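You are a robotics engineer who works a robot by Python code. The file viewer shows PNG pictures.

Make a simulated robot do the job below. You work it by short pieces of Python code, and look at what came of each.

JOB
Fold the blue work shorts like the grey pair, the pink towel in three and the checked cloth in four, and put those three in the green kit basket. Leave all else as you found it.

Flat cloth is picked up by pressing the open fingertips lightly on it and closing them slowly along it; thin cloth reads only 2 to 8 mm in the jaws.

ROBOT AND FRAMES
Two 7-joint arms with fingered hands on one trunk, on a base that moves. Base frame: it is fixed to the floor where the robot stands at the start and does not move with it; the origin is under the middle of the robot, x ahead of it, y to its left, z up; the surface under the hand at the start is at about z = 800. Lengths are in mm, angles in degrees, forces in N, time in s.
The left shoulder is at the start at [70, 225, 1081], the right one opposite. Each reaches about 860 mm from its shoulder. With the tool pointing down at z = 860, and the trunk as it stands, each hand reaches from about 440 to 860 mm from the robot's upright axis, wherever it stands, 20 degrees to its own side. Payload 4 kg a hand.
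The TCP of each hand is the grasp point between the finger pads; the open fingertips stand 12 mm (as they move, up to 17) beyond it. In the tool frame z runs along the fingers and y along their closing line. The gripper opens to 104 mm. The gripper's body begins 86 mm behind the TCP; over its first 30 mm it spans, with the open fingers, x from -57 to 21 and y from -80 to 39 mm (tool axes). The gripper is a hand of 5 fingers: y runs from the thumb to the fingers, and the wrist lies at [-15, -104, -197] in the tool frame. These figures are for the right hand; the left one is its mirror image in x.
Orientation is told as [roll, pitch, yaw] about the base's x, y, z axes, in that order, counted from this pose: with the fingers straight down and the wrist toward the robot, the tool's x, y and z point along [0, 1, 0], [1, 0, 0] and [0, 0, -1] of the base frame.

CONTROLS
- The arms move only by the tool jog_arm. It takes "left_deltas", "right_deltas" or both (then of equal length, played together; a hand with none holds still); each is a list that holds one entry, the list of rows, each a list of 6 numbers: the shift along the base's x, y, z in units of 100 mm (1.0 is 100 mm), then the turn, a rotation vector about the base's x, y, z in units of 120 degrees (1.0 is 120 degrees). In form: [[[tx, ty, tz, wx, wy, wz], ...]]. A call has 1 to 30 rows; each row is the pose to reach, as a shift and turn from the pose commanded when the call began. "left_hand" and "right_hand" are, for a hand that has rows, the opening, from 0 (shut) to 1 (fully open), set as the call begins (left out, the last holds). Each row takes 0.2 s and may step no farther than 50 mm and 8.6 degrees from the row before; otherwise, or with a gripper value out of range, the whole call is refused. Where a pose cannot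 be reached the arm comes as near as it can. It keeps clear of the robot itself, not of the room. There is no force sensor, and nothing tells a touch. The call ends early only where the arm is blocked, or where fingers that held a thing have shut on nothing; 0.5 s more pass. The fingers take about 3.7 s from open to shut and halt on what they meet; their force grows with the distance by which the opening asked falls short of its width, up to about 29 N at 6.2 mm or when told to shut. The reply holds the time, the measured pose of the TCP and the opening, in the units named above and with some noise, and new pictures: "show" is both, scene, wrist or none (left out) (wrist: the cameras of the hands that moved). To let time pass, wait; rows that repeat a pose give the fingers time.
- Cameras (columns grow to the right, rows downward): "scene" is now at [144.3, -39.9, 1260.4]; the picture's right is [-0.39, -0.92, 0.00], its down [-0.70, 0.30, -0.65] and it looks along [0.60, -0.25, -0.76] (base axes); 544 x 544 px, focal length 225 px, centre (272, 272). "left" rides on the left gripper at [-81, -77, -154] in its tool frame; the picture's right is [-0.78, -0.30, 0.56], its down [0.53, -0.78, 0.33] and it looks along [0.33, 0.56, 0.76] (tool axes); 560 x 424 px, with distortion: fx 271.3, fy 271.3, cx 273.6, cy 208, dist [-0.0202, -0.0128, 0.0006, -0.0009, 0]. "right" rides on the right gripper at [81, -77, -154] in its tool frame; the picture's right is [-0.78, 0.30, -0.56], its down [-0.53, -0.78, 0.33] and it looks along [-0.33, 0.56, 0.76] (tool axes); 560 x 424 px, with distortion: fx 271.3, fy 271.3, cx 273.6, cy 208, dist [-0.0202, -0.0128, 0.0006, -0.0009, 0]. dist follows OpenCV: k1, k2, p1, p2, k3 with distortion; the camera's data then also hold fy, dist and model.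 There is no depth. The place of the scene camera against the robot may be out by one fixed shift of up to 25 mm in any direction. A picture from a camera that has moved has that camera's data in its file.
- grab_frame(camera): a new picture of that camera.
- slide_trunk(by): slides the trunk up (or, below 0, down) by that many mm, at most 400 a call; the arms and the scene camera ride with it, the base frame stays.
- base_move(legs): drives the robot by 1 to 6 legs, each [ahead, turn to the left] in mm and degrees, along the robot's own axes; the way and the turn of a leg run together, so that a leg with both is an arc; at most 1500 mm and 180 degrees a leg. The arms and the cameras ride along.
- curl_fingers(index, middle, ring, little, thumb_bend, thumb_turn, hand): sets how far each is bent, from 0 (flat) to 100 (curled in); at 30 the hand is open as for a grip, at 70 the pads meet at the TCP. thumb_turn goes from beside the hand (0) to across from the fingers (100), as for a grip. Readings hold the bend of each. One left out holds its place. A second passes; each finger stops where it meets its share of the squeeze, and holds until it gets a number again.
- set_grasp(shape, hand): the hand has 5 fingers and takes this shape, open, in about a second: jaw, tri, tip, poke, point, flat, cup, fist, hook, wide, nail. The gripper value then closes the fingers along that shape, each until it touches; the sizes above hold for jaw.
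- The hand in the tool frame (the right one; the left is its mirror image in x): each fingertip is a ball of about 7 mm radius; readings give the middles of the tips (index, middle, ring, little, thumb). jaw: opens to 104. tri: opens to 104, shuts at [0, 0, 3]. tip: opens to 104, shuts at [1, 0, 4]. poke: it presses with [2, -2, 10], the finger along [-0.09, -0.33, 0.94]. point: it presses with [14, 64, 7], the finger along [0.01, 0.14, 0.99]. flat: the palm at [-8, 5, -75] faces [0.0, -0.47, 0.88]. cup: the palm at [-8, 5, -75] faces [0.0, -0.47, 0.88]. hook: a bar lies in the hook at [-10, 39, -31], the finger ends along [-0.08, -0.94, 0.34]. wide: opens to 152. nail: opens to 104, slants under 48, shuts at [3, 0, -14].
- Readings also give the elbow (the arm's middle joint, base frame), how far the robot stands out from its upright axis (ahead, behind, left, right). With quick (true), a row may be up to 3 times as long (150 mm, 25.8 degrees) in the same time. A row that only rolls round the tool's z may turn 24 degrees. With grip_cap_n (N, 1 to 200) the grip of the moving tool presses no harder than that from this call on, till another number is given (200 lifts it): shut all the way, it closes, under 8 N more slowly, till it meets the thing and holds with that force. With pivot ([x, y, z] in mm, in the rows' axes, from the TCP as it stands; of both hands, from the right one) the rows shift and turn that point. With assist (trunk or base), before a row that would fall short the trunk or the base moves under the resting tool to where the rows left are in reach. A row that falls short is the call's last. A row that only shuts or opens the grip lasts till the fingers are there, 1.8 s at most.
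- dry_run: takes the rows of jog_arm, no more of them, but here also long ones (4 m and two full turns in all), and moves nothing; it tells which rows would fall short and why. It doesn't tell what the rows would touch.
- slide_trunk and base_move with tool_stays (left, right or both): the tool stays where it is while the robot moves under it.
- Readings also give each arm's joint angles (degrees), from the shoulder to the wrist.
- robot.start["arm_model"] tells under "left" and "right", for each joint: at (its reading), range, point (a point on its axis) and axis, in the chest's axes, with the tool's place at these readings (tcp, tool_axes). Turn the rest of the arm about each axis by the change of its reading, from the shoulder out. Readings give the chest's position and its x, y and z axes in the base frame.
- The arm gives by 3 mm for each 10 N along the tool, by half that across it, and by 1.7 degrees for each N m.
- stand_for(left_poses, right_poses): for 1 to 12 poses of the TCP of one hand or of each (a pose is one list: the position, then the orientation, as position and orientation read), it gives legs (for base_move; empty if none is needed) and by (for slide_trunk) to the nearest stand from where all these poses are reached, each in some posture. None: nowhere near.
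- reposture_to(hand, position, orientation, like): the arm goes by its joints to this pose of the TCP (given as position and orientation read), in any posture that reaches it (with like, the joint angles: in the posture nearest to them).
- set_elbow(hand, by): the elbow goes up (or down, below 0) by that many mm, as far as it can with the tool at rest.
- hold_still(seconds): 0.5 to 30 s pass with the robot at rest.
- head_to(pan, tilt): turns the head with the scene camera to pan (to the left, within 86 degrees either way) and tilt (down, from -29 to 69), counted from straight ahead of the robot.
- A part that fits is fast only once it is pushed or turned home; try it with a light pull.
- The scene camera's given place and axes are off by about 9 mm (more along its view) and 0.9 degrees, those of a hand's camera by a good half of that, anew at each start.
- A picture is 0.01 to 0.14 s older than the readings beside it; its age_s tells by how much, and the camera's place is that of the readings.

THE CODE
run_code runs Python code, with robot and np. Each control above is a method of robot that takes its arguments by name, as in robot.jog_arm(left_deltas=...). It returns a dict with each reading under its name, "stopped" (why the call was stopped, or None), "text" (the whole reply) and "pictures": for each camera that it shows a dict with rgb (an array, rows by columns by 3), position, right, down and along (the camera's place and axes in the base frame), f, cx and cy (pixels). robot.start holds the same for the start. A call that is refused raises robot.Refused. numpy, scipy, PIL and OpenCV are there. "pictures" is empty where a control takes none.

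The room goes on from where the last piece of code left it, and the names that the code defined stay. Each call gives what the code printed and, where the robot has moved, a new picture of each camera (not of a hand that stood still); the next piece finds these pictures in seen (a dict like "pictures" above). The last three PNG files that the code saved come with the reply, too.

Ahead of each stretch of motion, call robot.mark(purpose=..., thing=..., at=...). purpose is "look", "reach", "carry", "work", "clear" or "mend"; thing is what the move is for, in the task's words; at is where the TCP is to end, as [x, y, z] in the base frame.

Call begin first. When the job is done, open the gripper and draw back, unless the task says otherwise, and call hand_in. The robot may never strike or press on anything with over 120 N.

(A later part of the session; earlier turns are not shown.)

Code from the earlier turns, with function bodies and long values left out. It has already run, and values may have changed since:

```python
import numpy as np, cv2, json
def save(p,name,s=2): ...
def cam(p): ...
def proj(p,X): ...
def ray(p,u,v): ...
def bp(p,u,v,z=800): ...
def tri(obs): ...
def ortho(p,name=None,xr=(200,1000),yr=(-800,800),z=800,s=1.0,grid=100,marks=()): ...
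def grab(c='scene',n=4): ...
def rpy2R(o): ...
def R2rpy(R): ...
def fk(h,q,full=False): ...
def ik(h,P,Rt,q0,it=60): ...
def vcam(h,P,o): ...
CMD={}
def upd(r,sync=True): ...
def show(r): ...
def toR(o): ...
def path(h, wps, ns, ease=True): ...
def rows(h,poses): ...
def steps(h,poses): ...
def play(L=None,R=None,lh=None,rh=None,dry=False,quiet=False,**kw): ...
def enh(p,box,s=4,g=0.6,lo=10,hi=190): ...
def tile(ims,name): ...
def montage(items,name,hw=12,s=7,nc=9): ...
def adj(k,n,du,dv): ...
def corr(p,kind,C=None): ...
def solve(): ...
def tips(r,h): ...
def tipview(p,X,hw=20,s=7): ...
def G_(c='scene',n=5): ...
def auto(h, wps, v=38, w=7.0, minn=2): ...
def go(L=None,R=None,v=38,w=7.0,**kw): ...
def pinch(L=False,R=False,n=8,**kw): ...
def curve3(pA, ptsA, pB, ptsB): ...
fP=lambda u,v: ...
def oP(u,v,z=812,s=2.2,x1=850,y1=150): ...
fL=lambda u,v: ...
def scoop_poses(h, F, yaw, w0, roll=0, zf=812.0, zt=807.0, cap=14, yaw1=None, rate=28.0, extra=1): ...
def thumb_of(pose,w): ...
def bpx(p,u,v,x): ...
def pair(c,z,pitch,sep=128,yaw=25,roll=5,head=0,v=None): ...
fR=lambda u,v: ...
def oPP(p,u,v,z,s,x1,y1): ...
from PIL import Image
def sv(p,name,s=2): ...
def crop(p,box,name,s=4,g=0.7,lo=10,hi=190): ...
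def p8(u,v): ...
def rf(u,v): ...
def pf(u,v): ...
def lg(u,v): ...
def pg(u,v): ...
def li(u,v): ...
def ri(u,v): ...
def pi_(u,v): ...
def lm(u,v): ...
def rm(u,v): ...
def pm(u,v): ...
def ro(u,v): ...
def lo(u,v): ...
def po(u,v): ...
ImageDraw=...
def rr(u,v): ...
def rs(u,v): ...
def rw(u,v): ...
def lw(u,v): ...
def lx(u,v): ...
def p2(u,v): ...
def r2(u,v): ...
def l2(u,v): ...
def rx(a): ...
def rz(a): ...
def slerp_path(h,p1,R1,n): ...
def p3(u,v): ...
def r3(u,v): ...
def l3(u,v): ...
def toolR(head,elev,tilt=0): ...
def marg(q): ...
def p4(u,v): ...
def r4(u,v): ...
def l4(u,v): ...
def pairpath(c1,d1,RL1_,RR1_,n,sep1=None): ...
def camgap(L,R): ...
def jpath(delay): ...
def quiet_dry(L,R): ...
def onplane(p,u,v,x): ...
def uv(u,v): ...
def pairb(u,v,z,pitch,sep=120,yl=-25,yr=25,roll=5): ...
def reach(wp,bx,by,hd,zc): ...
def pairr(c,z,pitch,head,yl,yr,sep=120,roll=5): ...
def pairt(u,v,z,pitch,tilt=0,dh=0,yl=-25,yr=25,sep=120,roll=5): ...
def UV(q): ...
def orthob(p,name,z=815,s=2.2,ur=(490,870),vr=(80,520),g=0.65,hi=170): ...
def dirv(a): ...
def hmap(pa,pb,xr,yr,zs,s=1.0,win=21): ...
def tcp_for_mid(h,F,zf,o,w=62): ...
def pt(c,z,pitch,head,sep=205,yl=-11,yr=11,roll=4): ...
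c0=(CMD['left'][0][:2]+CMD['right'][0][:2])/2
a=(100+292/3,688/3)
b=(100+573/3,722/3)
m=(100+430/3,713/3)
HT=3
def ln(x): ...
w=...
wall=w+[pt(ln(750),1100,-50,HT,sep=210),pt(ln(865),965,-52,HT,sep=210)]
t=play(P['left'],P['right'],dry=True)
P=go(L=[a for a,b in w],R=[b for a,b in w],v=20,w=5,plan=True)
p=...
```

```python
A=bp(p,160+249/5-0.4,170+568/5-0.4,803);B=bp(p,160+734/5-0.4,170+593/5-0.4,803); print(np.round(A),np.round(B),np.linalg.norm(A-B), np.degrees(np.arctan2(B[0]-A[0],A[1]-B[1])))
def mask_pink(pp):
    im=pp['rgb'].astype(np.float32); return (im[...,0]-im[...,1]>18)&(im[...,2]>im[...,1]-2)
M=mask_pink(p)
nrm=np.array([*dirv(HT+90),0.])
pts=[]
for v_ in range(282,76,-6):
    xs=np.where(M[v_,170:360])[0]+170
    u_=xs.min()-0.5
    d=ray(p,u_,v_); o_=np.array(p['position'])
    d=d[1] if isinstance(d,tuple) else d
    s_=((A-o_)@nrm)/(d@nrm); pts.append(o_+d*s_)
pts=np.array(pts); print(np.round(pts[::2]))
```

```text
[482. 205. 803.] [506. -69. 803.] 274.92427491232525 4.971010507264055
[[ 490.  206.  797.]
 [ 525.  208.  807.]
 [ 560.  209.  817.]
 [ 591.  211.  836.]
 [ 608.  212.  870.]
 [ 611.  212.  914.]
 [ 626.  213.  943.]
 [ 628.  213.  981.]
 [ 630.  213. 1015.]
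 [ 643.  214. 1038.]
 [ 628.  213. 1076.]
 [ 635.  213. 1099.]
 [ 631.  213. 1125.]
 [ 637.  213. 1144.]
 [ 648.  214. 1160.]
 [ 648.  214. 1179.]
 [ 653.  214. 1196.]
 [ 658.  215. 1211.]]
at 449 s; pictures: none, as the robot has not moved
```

```python
HT=4.5
E0=(A[:2]+B[:2])/2
def ln(s): return list(E0+dirv(HT)*s)      # s: distance along the towel from its near edge
w=[pt(ln(260),1110,-50,HT,sep=210),pt(ln(378),985,-53,HT,sep=210),pt(ln(392),945,-52,HT,sep=210),pt(ln(345),895,-38,HT,sep=210),pt(ln(266),828,-18,HT,sep=210)]
P=go(L=[a for a,b in w],R=[b for a,b in w],v=24,w=5,plan=True)
print(len(P['left']),camgap(P['left'],P['right']))
t=play(P['left'],P['right'],dry=True)
if 'every row is in reach' in t['text']:
    robot.mark(purpose='work',thing='pink towel',at=[round(float(x)) for x in w[-1][0][0]])
    r=play(P['left'],P['right'])
    print(r['left_fingertips'][4],r['right_fingertips'][4])
    p=G_('scene',6); crop(p,(160,150,360,310),'s.png',5,g=0.9,lo=5,hi=240)
```

```text
25 119.18317590105859
L steps [26.9  4.8]
R steps [26.9  4.8]
every row is in reach
left fingertips at the last pose, as now bent (base frame): [[758.0, 187.0, 825.0], [758.0, 203.0, 825.0], [755.0, 222.0, 826.0], [756.0, 238.0, 837.0], [743.0, 193.0, 822.0]]
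right fingertips at the last pose, as now bent (base frame): [[772.0, -7.0, 825.0], [782.0, -25.0, 823.0], [777.0, -42.0, 826.0], [778.0, -57.0, 837.0], [760.0, -19.0, 822.0]]
t 455.8 stopped None chest [40.5, -16.9, 1189.2] base [38.4, -14.8, 7.0]
  left [751.8, 194.2, 829.2] [-3.8, -18.1, -6.6] w 0.0 q [67.1, 28.7, -88.1, 67.6, 30.8, -28.2, 58.4] elb [339.0, 389.0, 1073.0]
  right [767.5, -15.8, 828.3] [4.3, -18.1, 15.2] w 0.0 q [69.2, 25.1, -93.2, 70.6, 21.4, -36.4, 75.6] elb [437.0, -317.0, 1079.0]
[-2.9, -11.0, 3.1] [-0.8, -10.9, 2.6]
at 456 s; pictures: scene, right, left, s.png
```

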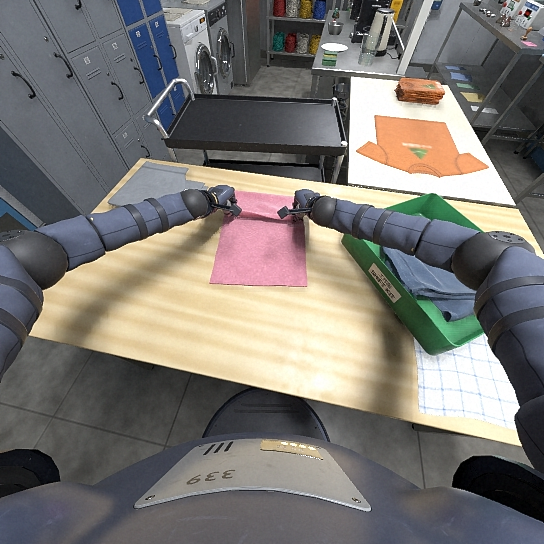

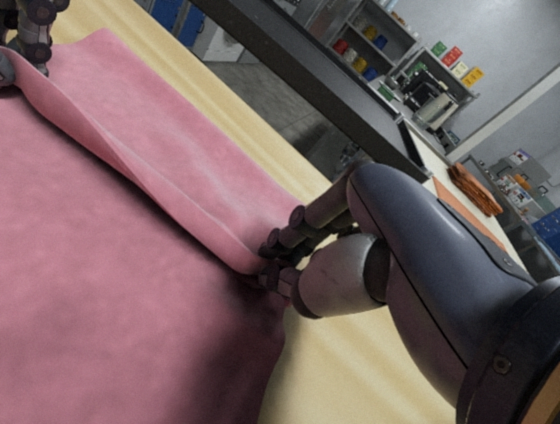

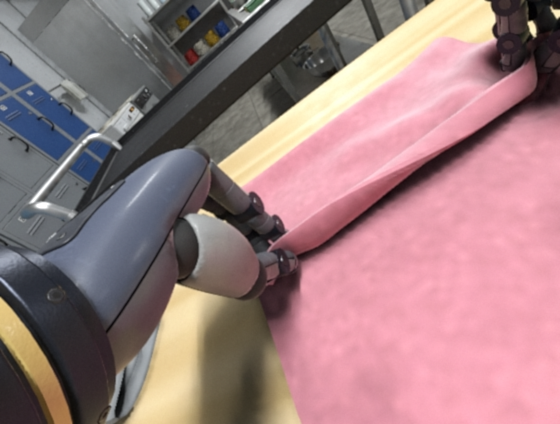

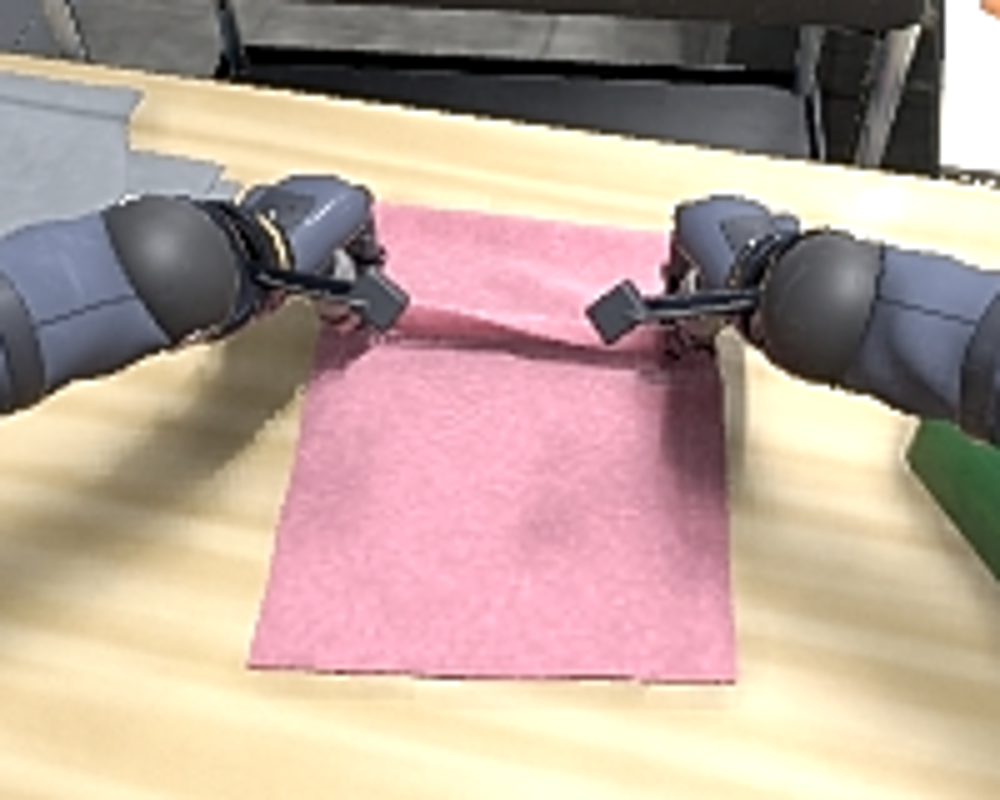

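```python
pl=G_('left',4); pr=G_('right',4)
def SS(q): return np.round([(q[:2]-E0)@dirv(HT),(q[:2]-E0)@dirv(HT+90),q[2]])
A2=bp(p,160+248/5-0.4,150+667/5-0.4,803);B2=bp(p,160+736/5-0.4,150+683/5-0.4,803); print(SS(A2),SS(B2))
for z in (806,812,820):
    print(z,SS(bp(pr,104,28,z)),SS(bp(pl,443,37,z)),SS(bp(p,160+520/5,150+217/5,z)))
crop(pl,(230,20,560,320),'l.png',3,g=1,lo=20,hi=250); crop(pr,(0,20,330,320),'r.png',3,g=1,lo=20,hi=220)
```

```text
[ -1. 138. 803.] [   7. -139.  803.]
806 [413. 167. 806.] [ 387. -145.  806.] [392.  13. 806.]
812 [401. 158. 812.] [ 376. -136.  812.] [385.  12. 812.]
820 [386. 146. 820.] [ 363. -125.  820.] [375.  11. 820.]
at 456 s; pictures: l.png, r.png
```

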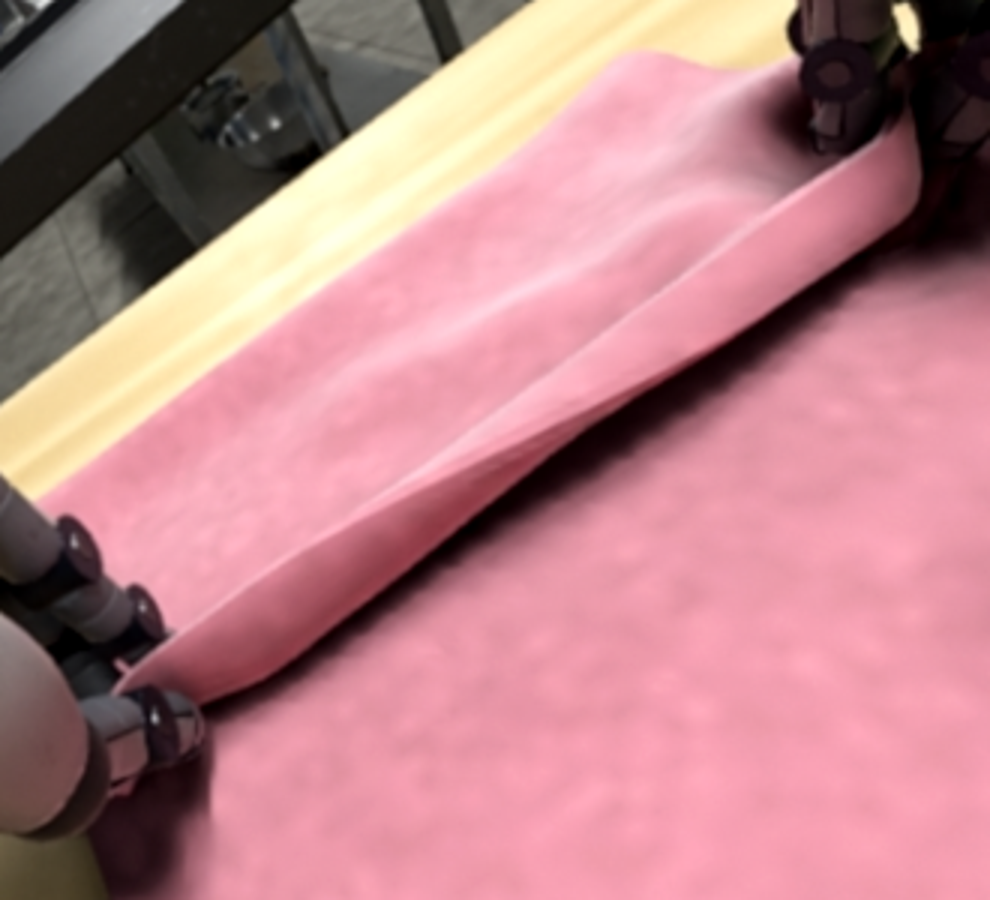

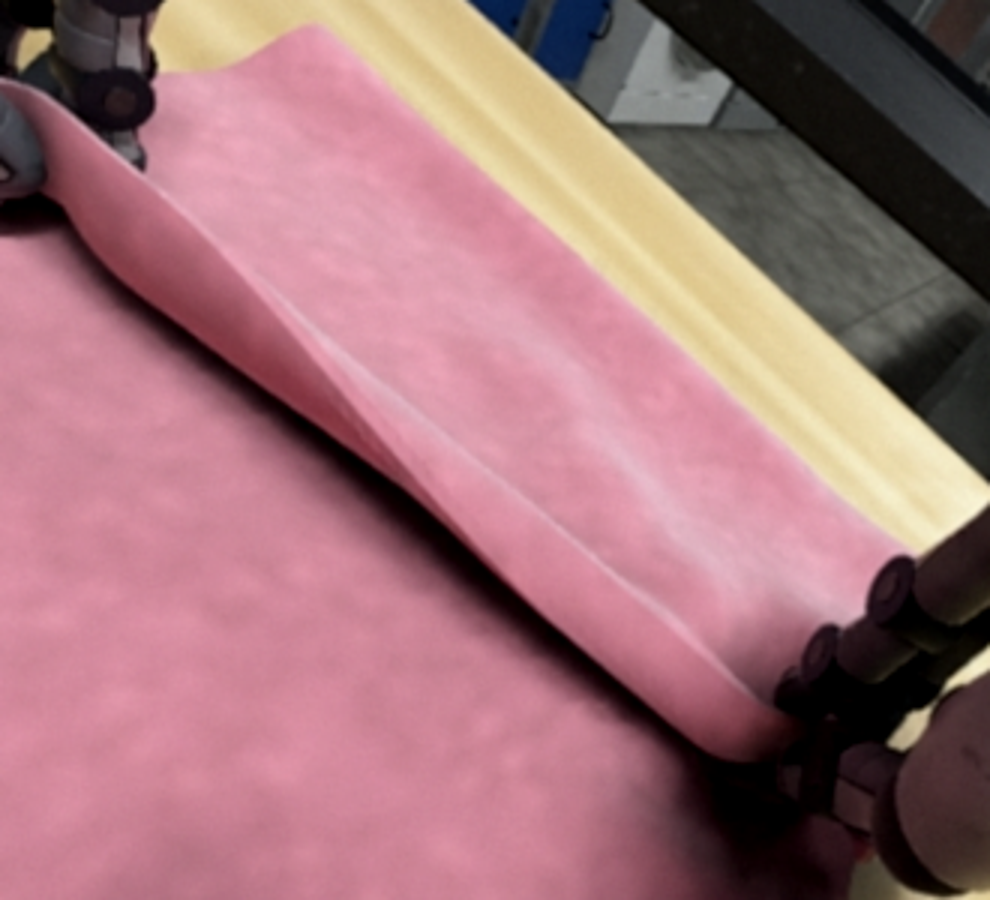

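```python
robot.mark(purpose='clear',thing='pink towel',at=[round(x) for x in ln(170)]+[860])
w=[pt(ln(250),827,-10,HT,sep=212)]
P={h:slerp_path(h,np.array(w[0][i][0]),rpy2R(w[0][i][1]),8) for i,h in enumerate(('left','right'))}
r=play(P['left'],P['right'],lh=0.6,rh=0.6,quiet=True)
w=[pt(ln(200),828,-4,HT,sep=212),pt(ln(160),836,-2,HT,sep=212),pt(ln(60),875,0,HT,sep=210)]
r=go(L=[a for a,b in w],R=[b for a,b in w],v=22,w=5)
p=G_('scene',6); pl=G_('left',4); pr=G_('right',4)
crop(p,(160,150,360,310),'s.png',5,g=0.9,lo=5,hi=240)
```

```text
t 460.4 stopped None chest [41.0, -16.9, 1189.5] base [38.4, -14.8, 7.0]
  left [546.3, 178.4, 875.2] [-4.0, 0.2, -6.3] w 62.3 q [74.4, 48.3, -93.0, 114.0, 42.6, -58.8, 66.7] elb [278.0, 474.0, 1125.0]
  right [562.8, -32.2, 874.6] [4.0, -0.2, 15.3] w 61.6 q [76.6, 38.9, -96.6, 114.5, 37.7, -67.1, 81.0] elb [421.0, -390.0, 1125.0]
at 460 s; pictures: scene, right, left, s.png
```

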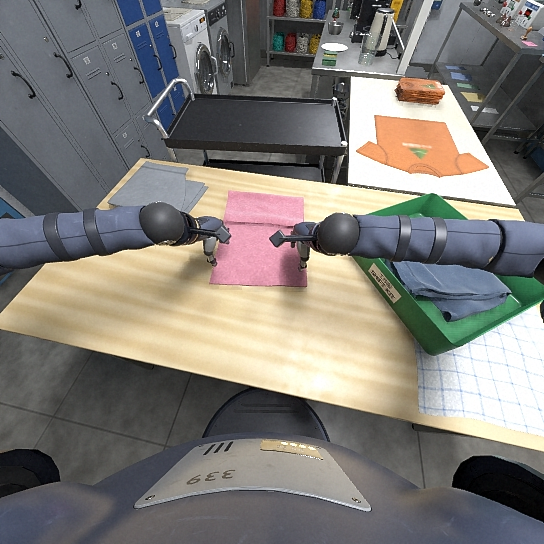

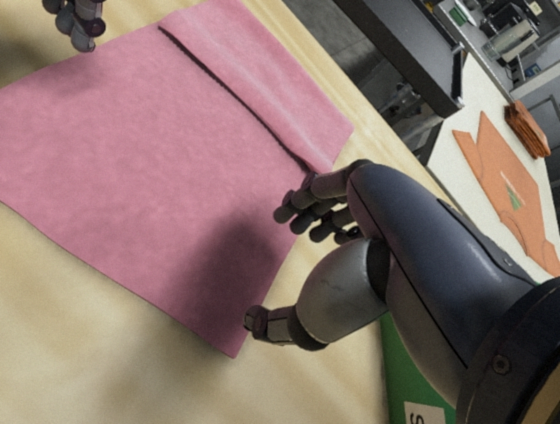

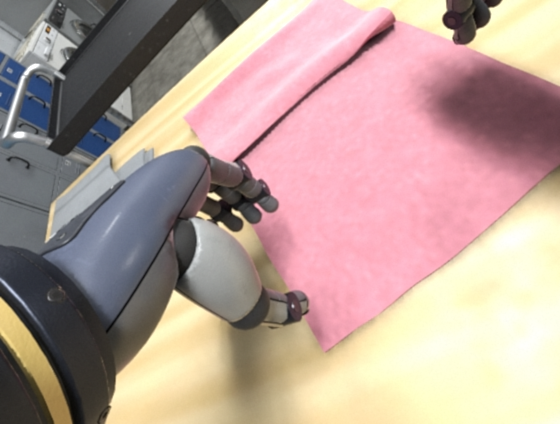

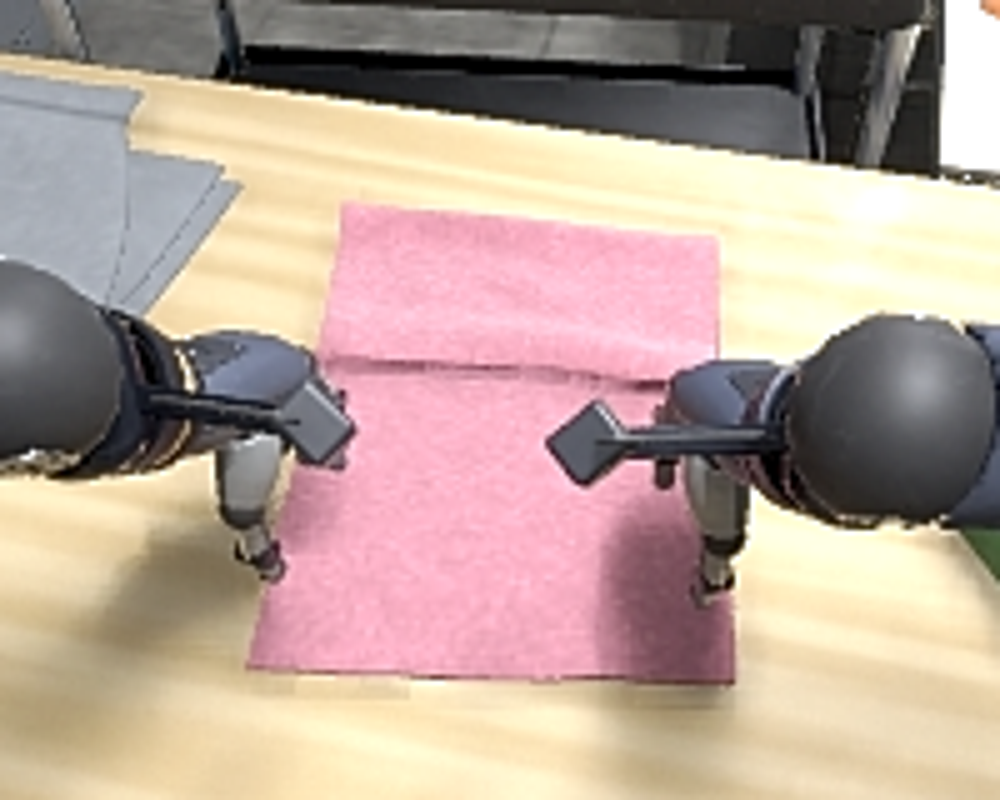

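```python
def orthot(p,name,z=806,s=2.4,sr=(-30,420),tr=(-190,190),g=1,hi=255,O=None,hd=None):
    O=E0 if O is None else O; hd=HT if hd is None else hd
    ss=np.arange(sr[1],sr[0],-1/s); ts=np.arange(tr[1],tr[0],-1/s)
    T_,S_=np.meshgrid(ts,ss); e1=dirv(hd); e2=dirv(hd+90)
    W=np.stack([O[0]+e1[0]*S_+e2[0]*T_,O[1]+e1[1]*S_+e2[1]*T_,np.full_like(S_,z)],-1)
    m=proj(p,W).astype(np.float32)
    im=cv2.remap(p['rgb'].astype(np.uint8),m[...,0],m[...,1],cv2.INTER_CUBIC)
    im=(255*np.clip(im/hi,0,1)**g).astype(np.uint8)
    I=Image.fromarray(im); d=ImageDraw.Draw(I,'RGBA')
    for u in range(int(np.ceil(sr[0]/50))*50,sr[1]+1,50):
        d.line([(0,(sr[1]-u)*s),(I.width,(sr[1]-u)*s)],fill=(0,0,255,50)); d.text((2,(sr[1]-u)*s+1),str(u),fill=(0,0,255,255))
    for v in range(int(np.ceil(tr[0]/50))*50,tr[1]+1,50):
        d.line([((tr[1]-v)*s,0),((tr[1]-v)*s,I.height)],fill=(0,0,255,50)); d.text(((tr[1]-v)*s+2,12),str(v),fill=(0,0,255,255))
    I.save(name)
pl=G_('left',8); pr=G_('right',8)
crop(pl,(170,0,420,190),'l.png',4,g=1.2,lo=30,hi=255); crop(pr,(130,0,380,190),'r.png',4,g=1.2,lo=30,hi=230)
orthot(p,'s.png',z=808,s=2)
```

```text
at 460 s; pictures: l.png, r.png, s.png
```

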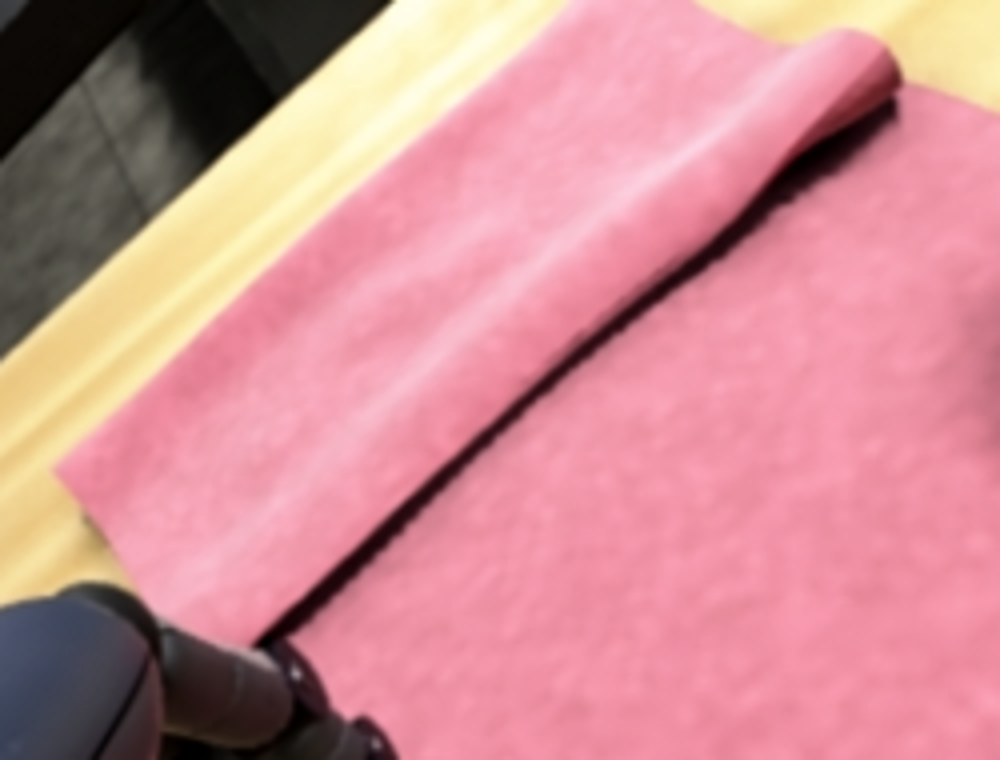

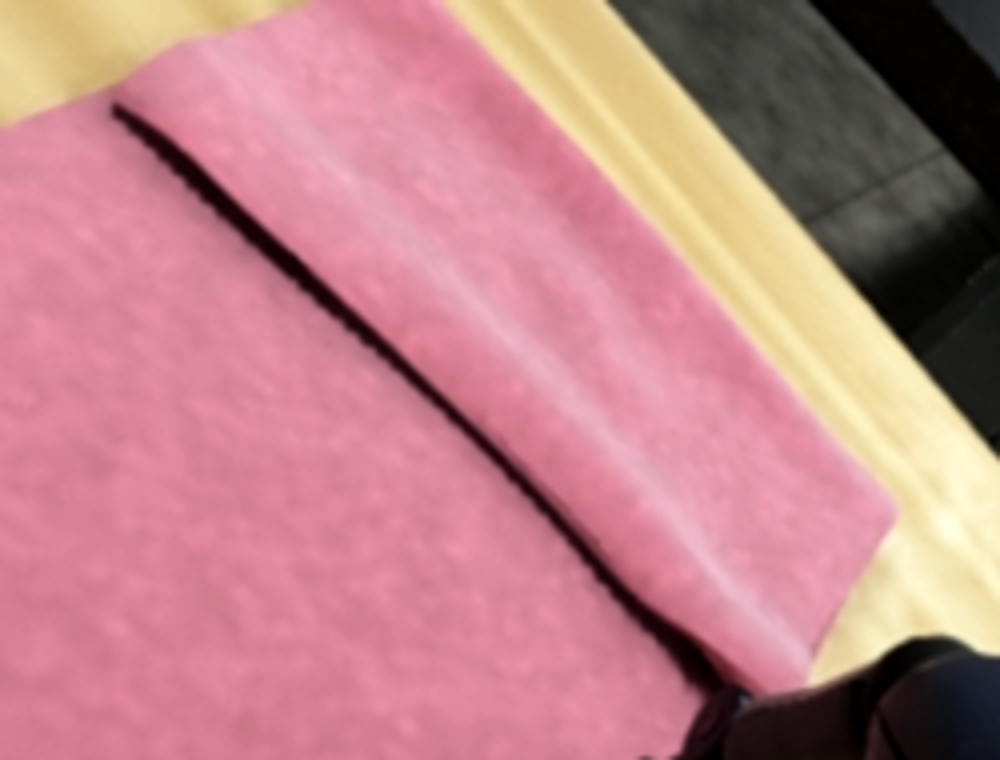

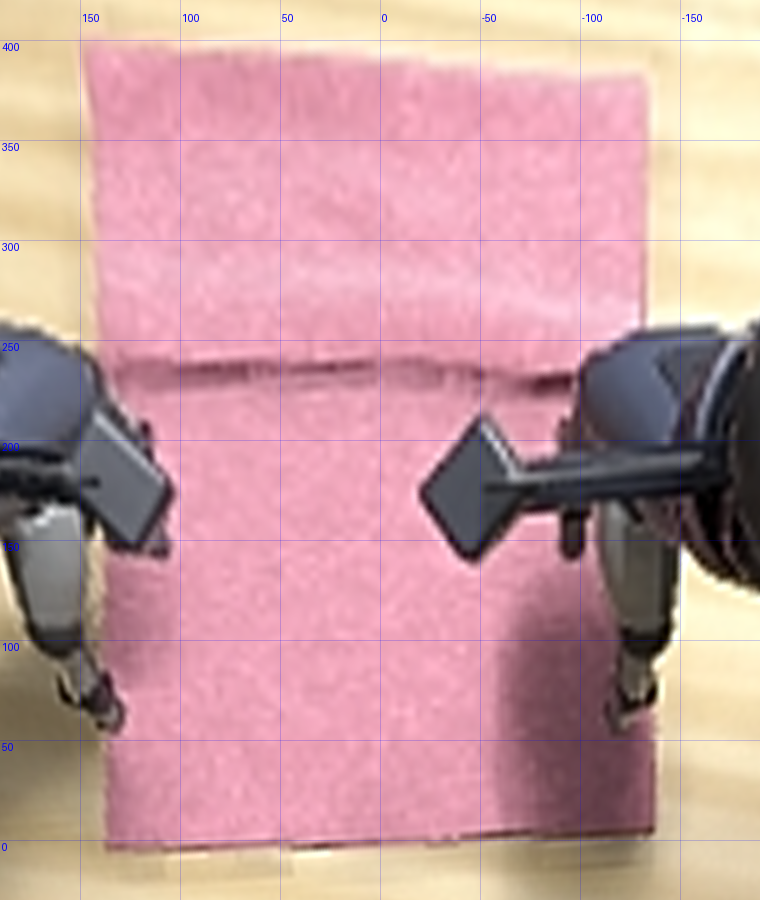

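```python
w=[pt(ln(48),830,0,HT,sep=200),pt(ln(46),812.5,0,HT,sep=200),pt(ln(-90),812.5,0,HT,sep=200),pt(ln(-88),835,0,HT,sep=200),pt(ln(60),880,0,HT,sep=204),pt(ln(215),870,0,HT,sep=206)]
vs=[22,8,22,14,40,36]
P=go(L=[a+(v_,) for (a,b),v_ in zip(w,vs)],R=[b+(v_,) for (a,b),v_ in zip(w,vs)],plan=True)
print(len(P['left']),camgap(P['left'],P['right']))
print(np.round([x[0] for x in P['left']])[:16].T)
t=play(P['left'],P['right'],dry=True)
if 'every row is in reach' in t['text']:
    robot.mark(purpose='work',thing='pink towel',at=[round(float(x)) for x in w[2][0][0]])
    r=play(P['left'][:15],P['right'][:15],quiet=True) if False else None
```

```text
25 91.79602989029614
[[543. 538. 535. 534. 533. 533. 526. 508. 481. 452. 424. 404. 397. 397.
  399. 413.]
 [176. 173. 172. 172. 172. 172. 171. 170. 168. 165. 163. 162. 161. 161.
  161. 162.]
 [863. 846. 833. 824. 817. 813. 812. 812. 812. 812. 812. 812. 813. 822.
  836. 848.]]
L steps [40.2  0. ]
R steps [40.2  0. ]
every row is in reach
left fingertips at the last pose, as now bent (base frame): [[738.0, 177.0, 866.0], [740.0, 194.0, 865.0], [743.0, 210.0, 868.0], [747.0, 227.0, 879.0], [662.0, 192.0, 867.0]]
right fingertips at the last pose, as now bent (base frame): [[752.0, -2.0, 866.0], [756.0, -18.0, 865.0], [762.0, -34.0, 868.0], [768.0, -49.0, 879.0], [678.0, -28.0, 867.0]]
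at 460 s; pictures: scene
```

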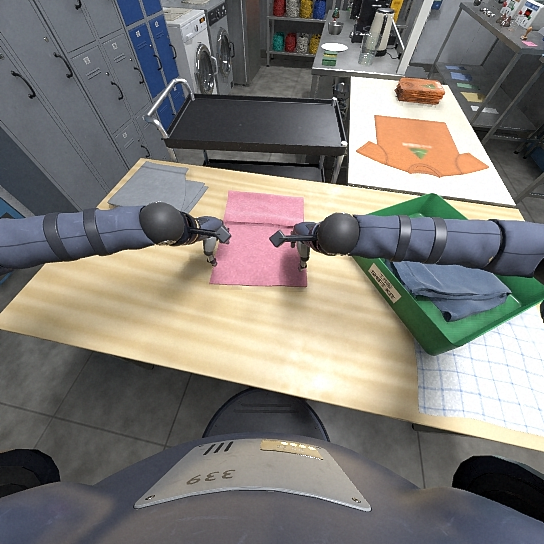

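```python
robot.mark(purpose='mend',thing='pink towel',at=[round(float(x)) for x in w[-1][0][0]])
r=play(P['left'],P['right'])
p=G_('scene',6); pl=G_('left',5); pr=G_('right',5)
orthot(pl,'l.png',z=808,s=2.4,sr=(-50,300)); orthot(pr,'r.png',z=808,s=2.4,sr=(-50,300)); orthot(p,'s.png',z=804,s=1.8,sr=(-180,300))
```

```text
t 465.9 stopped None chest [40.7, -16.7, 1189.1] base [38.4, -14.8, 7.0]
  left [701.7, 188.7, 870.6] [-4.0, 0.2, -6.4] w 62.3 q [76.6, 30.6, -89.8, 74.6, 59.9, -48.3, 42.0] elb [348.0, 400.0, 1121.0]
  right [716.5, -17.7, 869.9] [4.0, 0.3, 15.4] w 62.6 q [78.0, 26.4, -92.8, 76.9, 53.6, -52.4, 56.3] elb [449.0, -323.0, 1125.0]
at 466 s; pictures: scene, right, left, l.png, r.png, s.png
```

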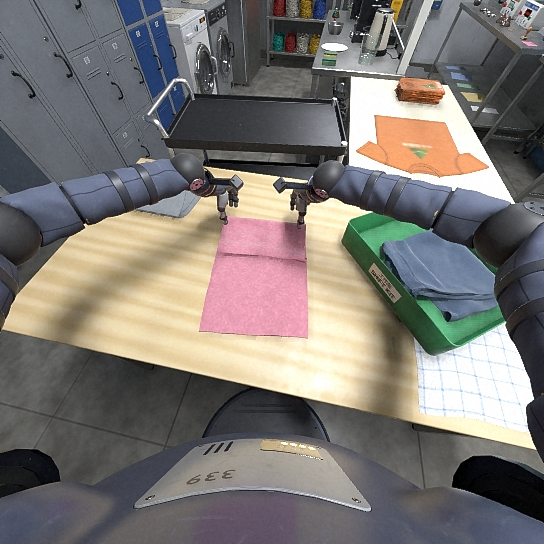

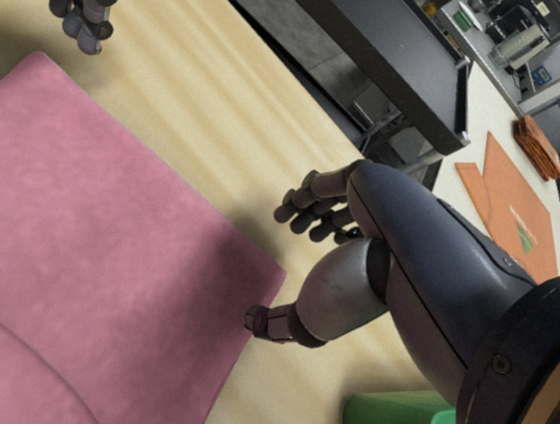

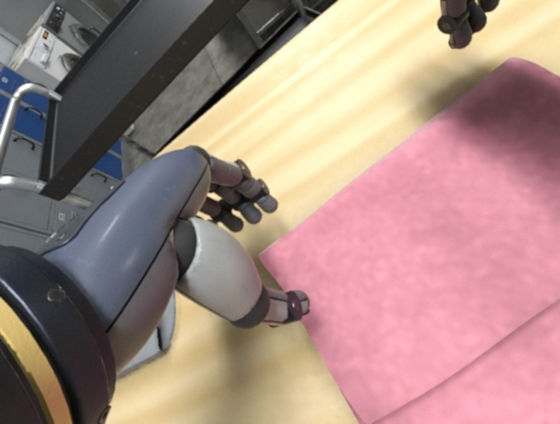

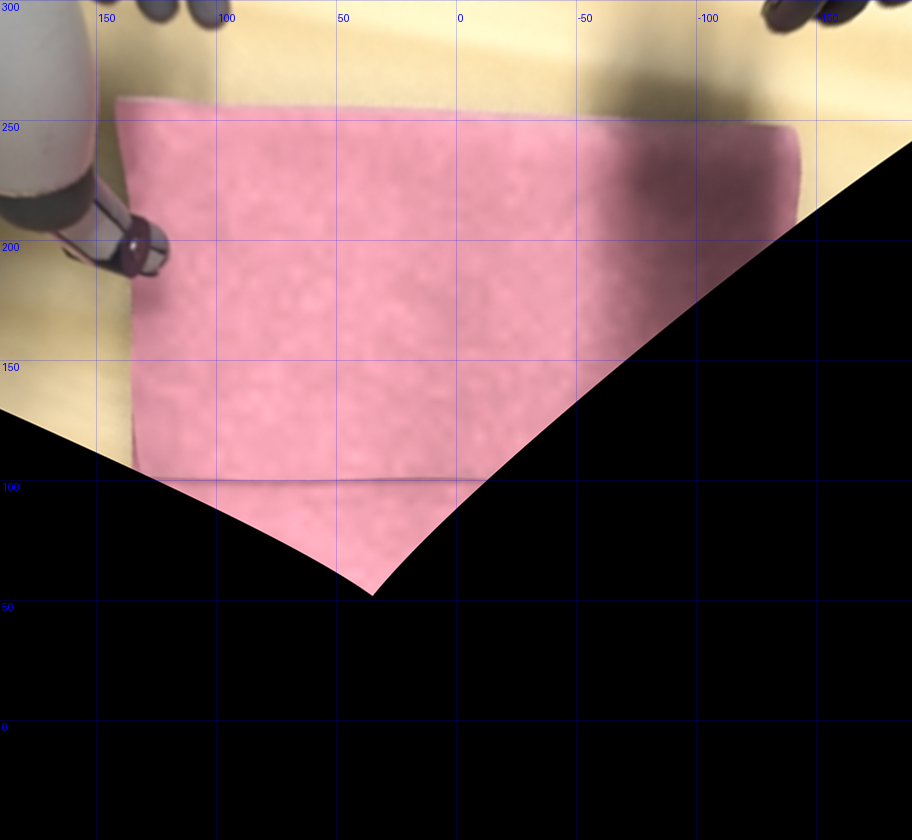

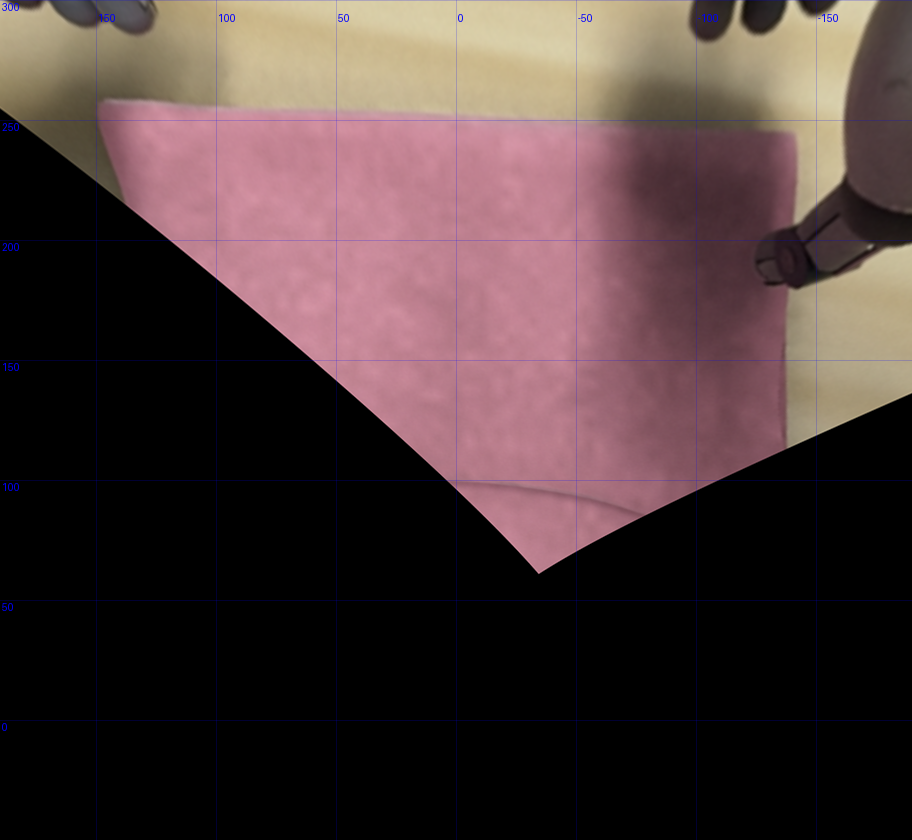

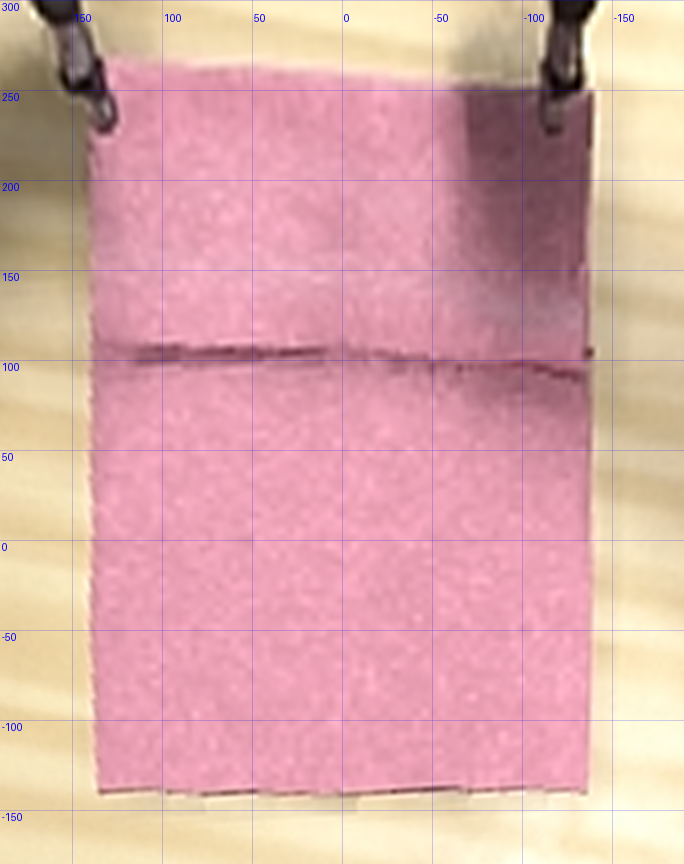

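```python
def rscoop_poses(h,T,yaw,w0,roll=0,zt=811.5,zf=807.0,cap=6,rate=28.0,extra=2):
    sx=11.0 if h=='left' else -11.0; out=[]; n=int(np.ceil((w0-4)/rate/0.2))+extra
    for k in range(n+1):
        w_=max(w0-rate*0.2*k,6.0); f=np.array([sx,w_/2+7,4.5]); t_=np.array([0,-w_/2-8,3.0])
        ths=np.arange(-5,cap+0.01,0.1); dz=[(rpy2R([roll,a,yaw])@(f-t_))[2] for a in ths]
        th=ths[np.argmin(np.abs(np.array(dz)-(zf-zt)))]
        Rm=rpy2R([roll,th,yaw]); out.append((np.array([T[0],T[1],zt])-Rm@t_,Rm))
    return out
def stp(s,t): return E0+dirv(HT)*s+dirv(HT+90)*t
HP=HT-2
SL=rscoop_poses('left',stp(204,104),HP-11,62,-4); SR=rscoop_poses('right',stp(194,-104),HP+11,62,4)
print(np.round([x[0] for x in SL],1)[[0,5,-1]],[np.round(R2rpy(SL[i][1]),1) for i in (0,5,-1)],len(SL))
up=np.array([0,0,20.])
Lw=[(list(SL[0][0]+up),list(R2rpy(SL[0][1])),20),(list(SL[0][0]),list(R2rpy(SL[0][1])),8)]
Rw=[(list(SR[0][0]+up),list(R2rpy(SR[0][1])),20),(list(SR[0][0]),list(R2rpy(SR[0][1])),8)]
P=go(L=Lw,R=Rw,plan=True); print(camgap(P['left']+SL,P['right']+SR))
print(quiet_dry(P['left']+SL,P['right']+SR))
```

```text
[[728.1 182.5 813.3]
 [714.3 184.5 813.4]
 [700.6 186.6 813.3]] [array([-4. ,  1.7, -8.5]), array([-4. ,  2.6, -8.5]), array([-4. ,  6. , -8.5])] 14
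83.78984142981056
every row is in reach
at 466 s; pictures: scene
```

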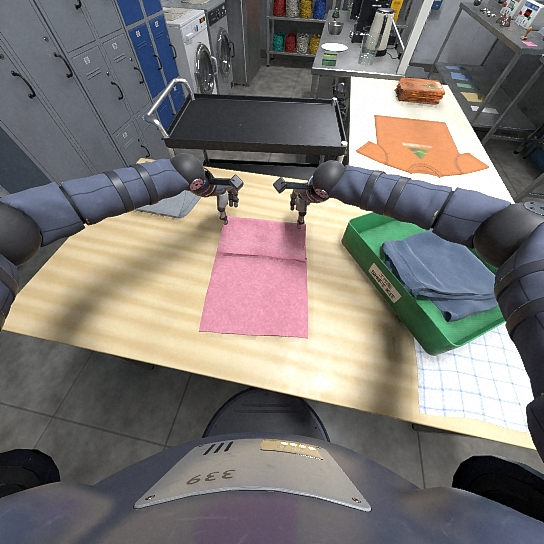

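```python
SL=rscoop_poses('left',stp(204,105),HP-11,62,-5); SR=rscoop_poses('right',stp(194,-105),HP+11,62,5)
Lw=[(list(SL[0][0]+up),list(R2rpy(SL[0][1])),20),(list(SL[0][0]),list(R2rpy(SL[0][1])),8)]
Rw=[(list(SR[0][0]+up),list(R2rpy(SR[0][1])),20),(list(SR[0][0]),list(R2rpy(SR[0][1])),8)]
P=go(L=Lw,R=Rw,plan=True); print(camgap(P['left']+SL,P['right']+SR))
robot.mark(purpose='reach',thing='pink towel',at=[round(float(x)) for x in SL[-1][0]])
r=play(P['left'],P['right'])
r=play(SL,SR,lh=0.0,rh=0.0)
print(r['left_fingertips'],r['right_fingertips'])
pl=G_('left',3); pr=G_('right',3); p=G_('scene',4)
crop(p,(180,170,340,350),'s.png',5,g=0.9,lo=5,hi=240)
```

```text
91.5690766372541
t 467.5 stopped None chest [39.9, -17.0, 1189.3] base [38.4, -14.8, 7.0]
  left [729.0, 183.1, 816.2] [-5.1, 1.4, -8.6] w 62.6 q [72.7, 22.5, -90.9, 57.3, 68.2, -40.6, 29.2] elb [365.0, 359.0, 1096.0]
  right [734.1, -12.8, 815.4] [4.8, 1.6, 13.4] w 62.6 q [73.4, 20.7, -93.7, 64.5, 54.1, -46.7, 54.1] elb [450.0, -292.0, 1098.0]
t 472.8 stopped None chest [39.9, -17.0, 1189.2] base [38.4, -14.8, 7.0]
  left [701.6, 184.3, 816.4] [-5.3, 5.4, -8.6] w 0.0 q [73.1, 25.3, -91.1, 63.2, 68.4, -45.3, 31.5] elb [358.0, 373.0, 1100.0]
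  right [706.9, -15.9, 817.3] [5.7, 5.2, 13.8] w 0.0 q [73.5, 23.3, -93.1, 70.2, 56.4, -50.4, 54.5] elb [447.0, -307.0, 1100.0]
[[-6.9, 2.3, 4.5], [11.7, 3.1, 5.2], [26.8, 0.2, 0.8], [42.7, 1.9, -12.5], [-0.1, -12.7, 3.3]] [[5.2, 3.9, 4.7], [-13.9, 2.8, 5.3], [-27.3, 0.5, -0.1], [-41.8, 3.1, -11.8], [0.7, -15.2, 3.9]]
at 473 s; pictures: scene, right, left, s.png
```

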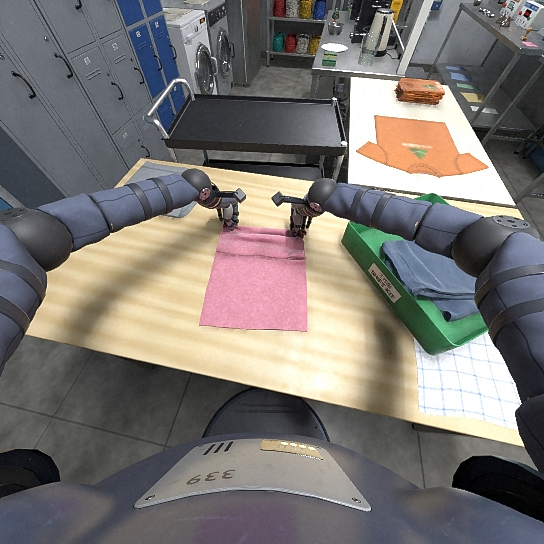

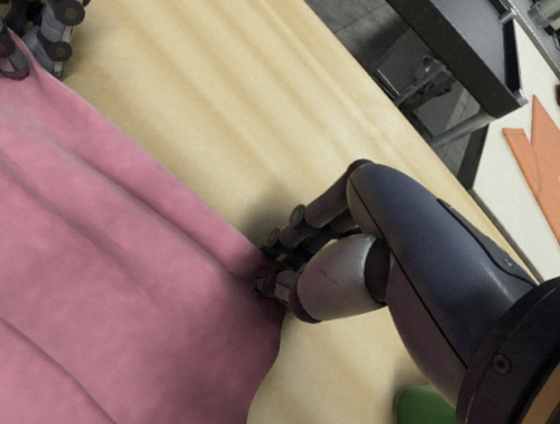

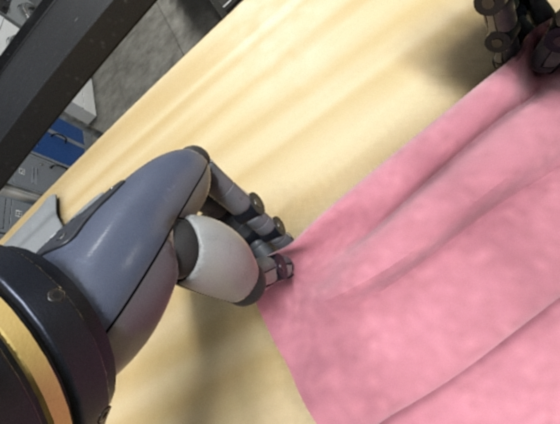

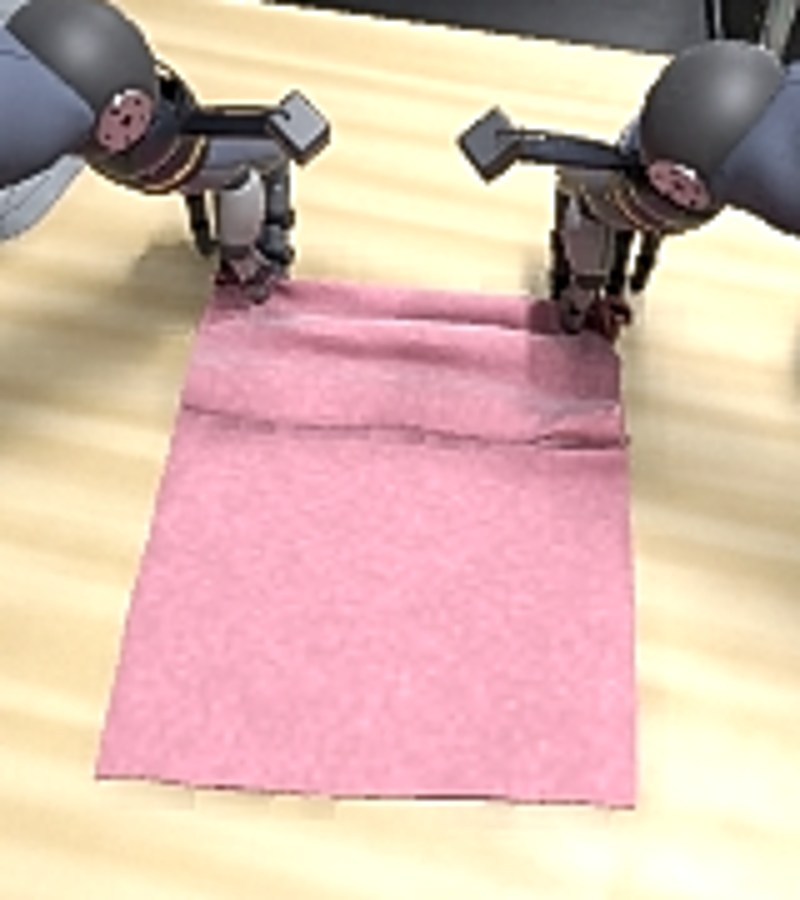

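```python
c0=(CMD['left'][0][:2]+CMD['right'][0][:2])/2; sep=np.linalg.norm(CMD['left'][0][:2]-CMD['right'][0][:2]); print(c0,sep)
w=[pt(c0-dirv(HP)*5,860,-5,HP,sep=204,roll=5),pt(c0-dirv(HP)*50,980,-25,HP,sep=207,roll=5),pt(c0-dirv(HP)*90,1110,-40,HP,sep=207,roll=5)]
robot.mark(purpose='carry',thing='pink towel',at=[round(float(x)) for x in w[-1][0][0]])
r=go(L=[a for a,b in w],R=[b for a,b in w],v=26,w=5)
print(r['left_fingertips'][4],r['right_fingertips'][4])
pl=G_('left',3); pr=G_('right',3); p=G_('scene',6)
crop(p,(160,90,360,310),'s.png',4.5 if False else 4,g=0.9,lo=5,hi=220)
```

```text
[703.72352234  84.45929967] 206.4625394692776
t 475.7 stopped None chest [40.6, -16.7, 1190.7] base [38.4, -14.8, 7.0]
  left [609.4, 181.8, 1109.8] [-5.0, -39.8, -8.7] w 0.0 q [76.4, 56.5, -73.7, 125.2, 20.6, -51.8, 72.2] elb [242.0, 501.1, 1150.0]
  right [617.9, -21.6, 1108.9] [5.1, -39.9, 13.6] w 0.0 q [84.9, 43.4, -84.3, 128.2, 13.0, -75.2, 86.2] elb [414.0, -411.0, 1170.0]
[0.7, -11.6, 2.9] [2.5, -11.0, 2.8]
at 476 s; pictures: scene, right, left, s.png
```

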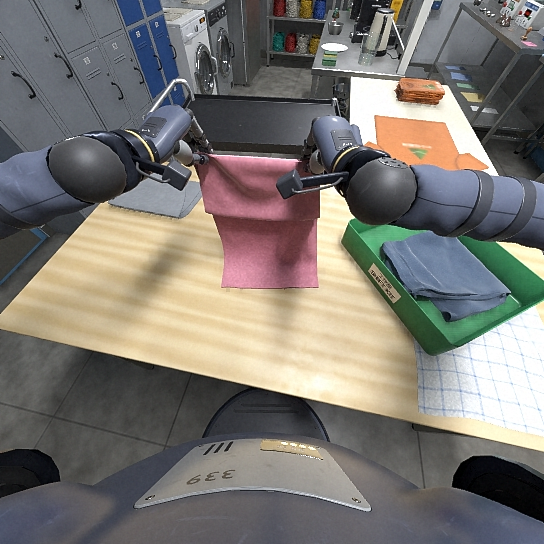

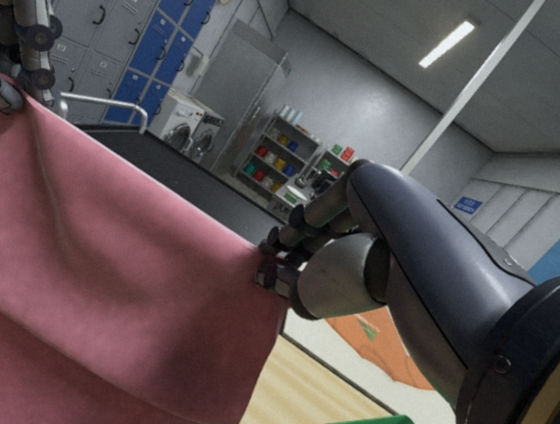

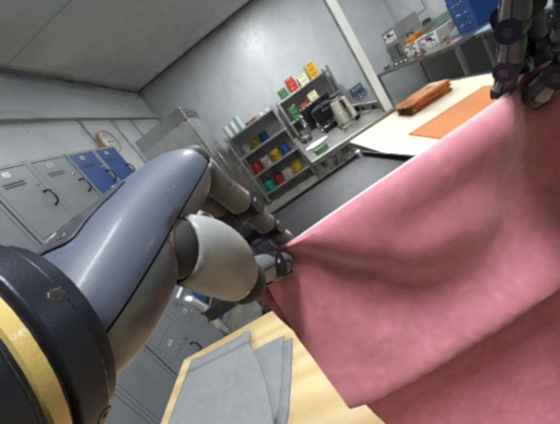

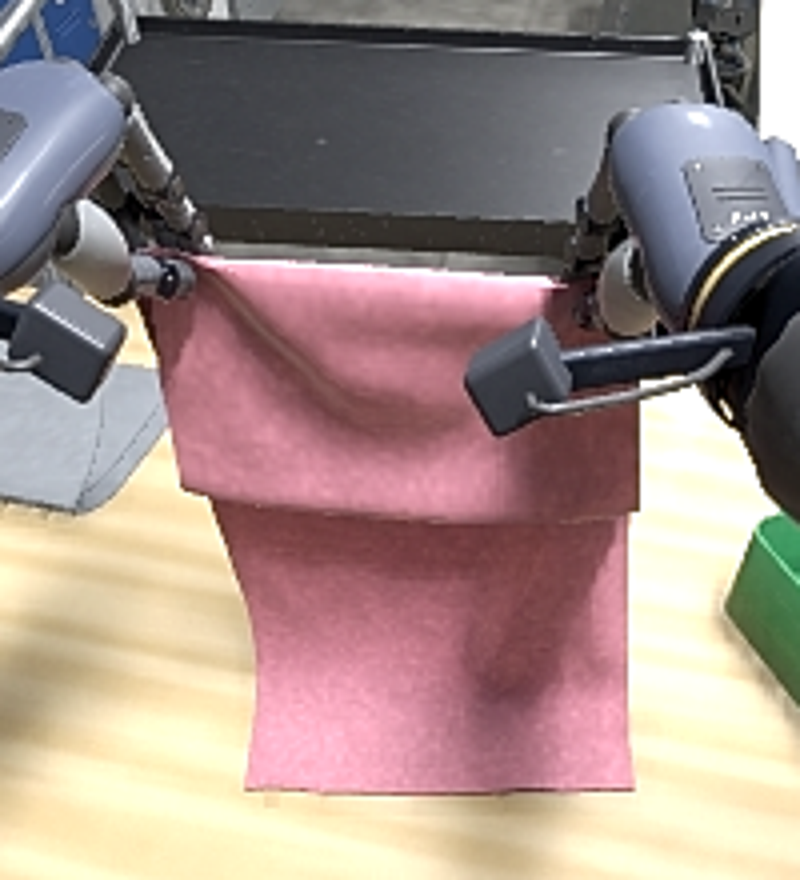

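```python
q=tri([(p,160+182/4-0.4,90+490/4-0.4),(pl,349,408)]); print('flap left corner',q)
for nm,(a_,b_) in dict(fr=(160+639/4,90+510/4),fm=(160+420/4,90+521/4),top=(160+380/4,90+265/4)).items():
    print(nm,[np.round(onplane(p,a_,b_,x)) for x in (590,605,620,635)])
print(np.round(bp(p,160+246/4-.4,90+789/4-.4,803)),np.round(bp(p,160+635/4-.4,90+790/4-.4,803)))
crop(pl,(250,230,560,424),'l.png',3,g=1,lo=20,hi=230); crop(p,(190,190,330,240),'s.png',8,g=1,lo=20,hi=220)
```

```text
flap left corner (array([583.59898691, 205.08707722, 977.19704082]), [array([ 0.5, -0.3]), array([-0.6,  2. ])])
fr [array([590., -68., 992.]), array([605., -70., 978.]), array([620., -72., 965.]), array([635., -75., 951.])]
fm [array([590.,  61., 964.]), array([605.,  63., 949.]), array([620.,  66., 934.]), array([635.,  68., 919.])]
top [array([ 590.,   78., 1124.]), array([ 605.,   81., 1115.]), array([ 620.,   84., 1106.]), array([ 635.,   87., 1097.])]
[476. 170. 803.] [ 515. -102.  803.]
at 476 s; pictures: l.png, s.png
```

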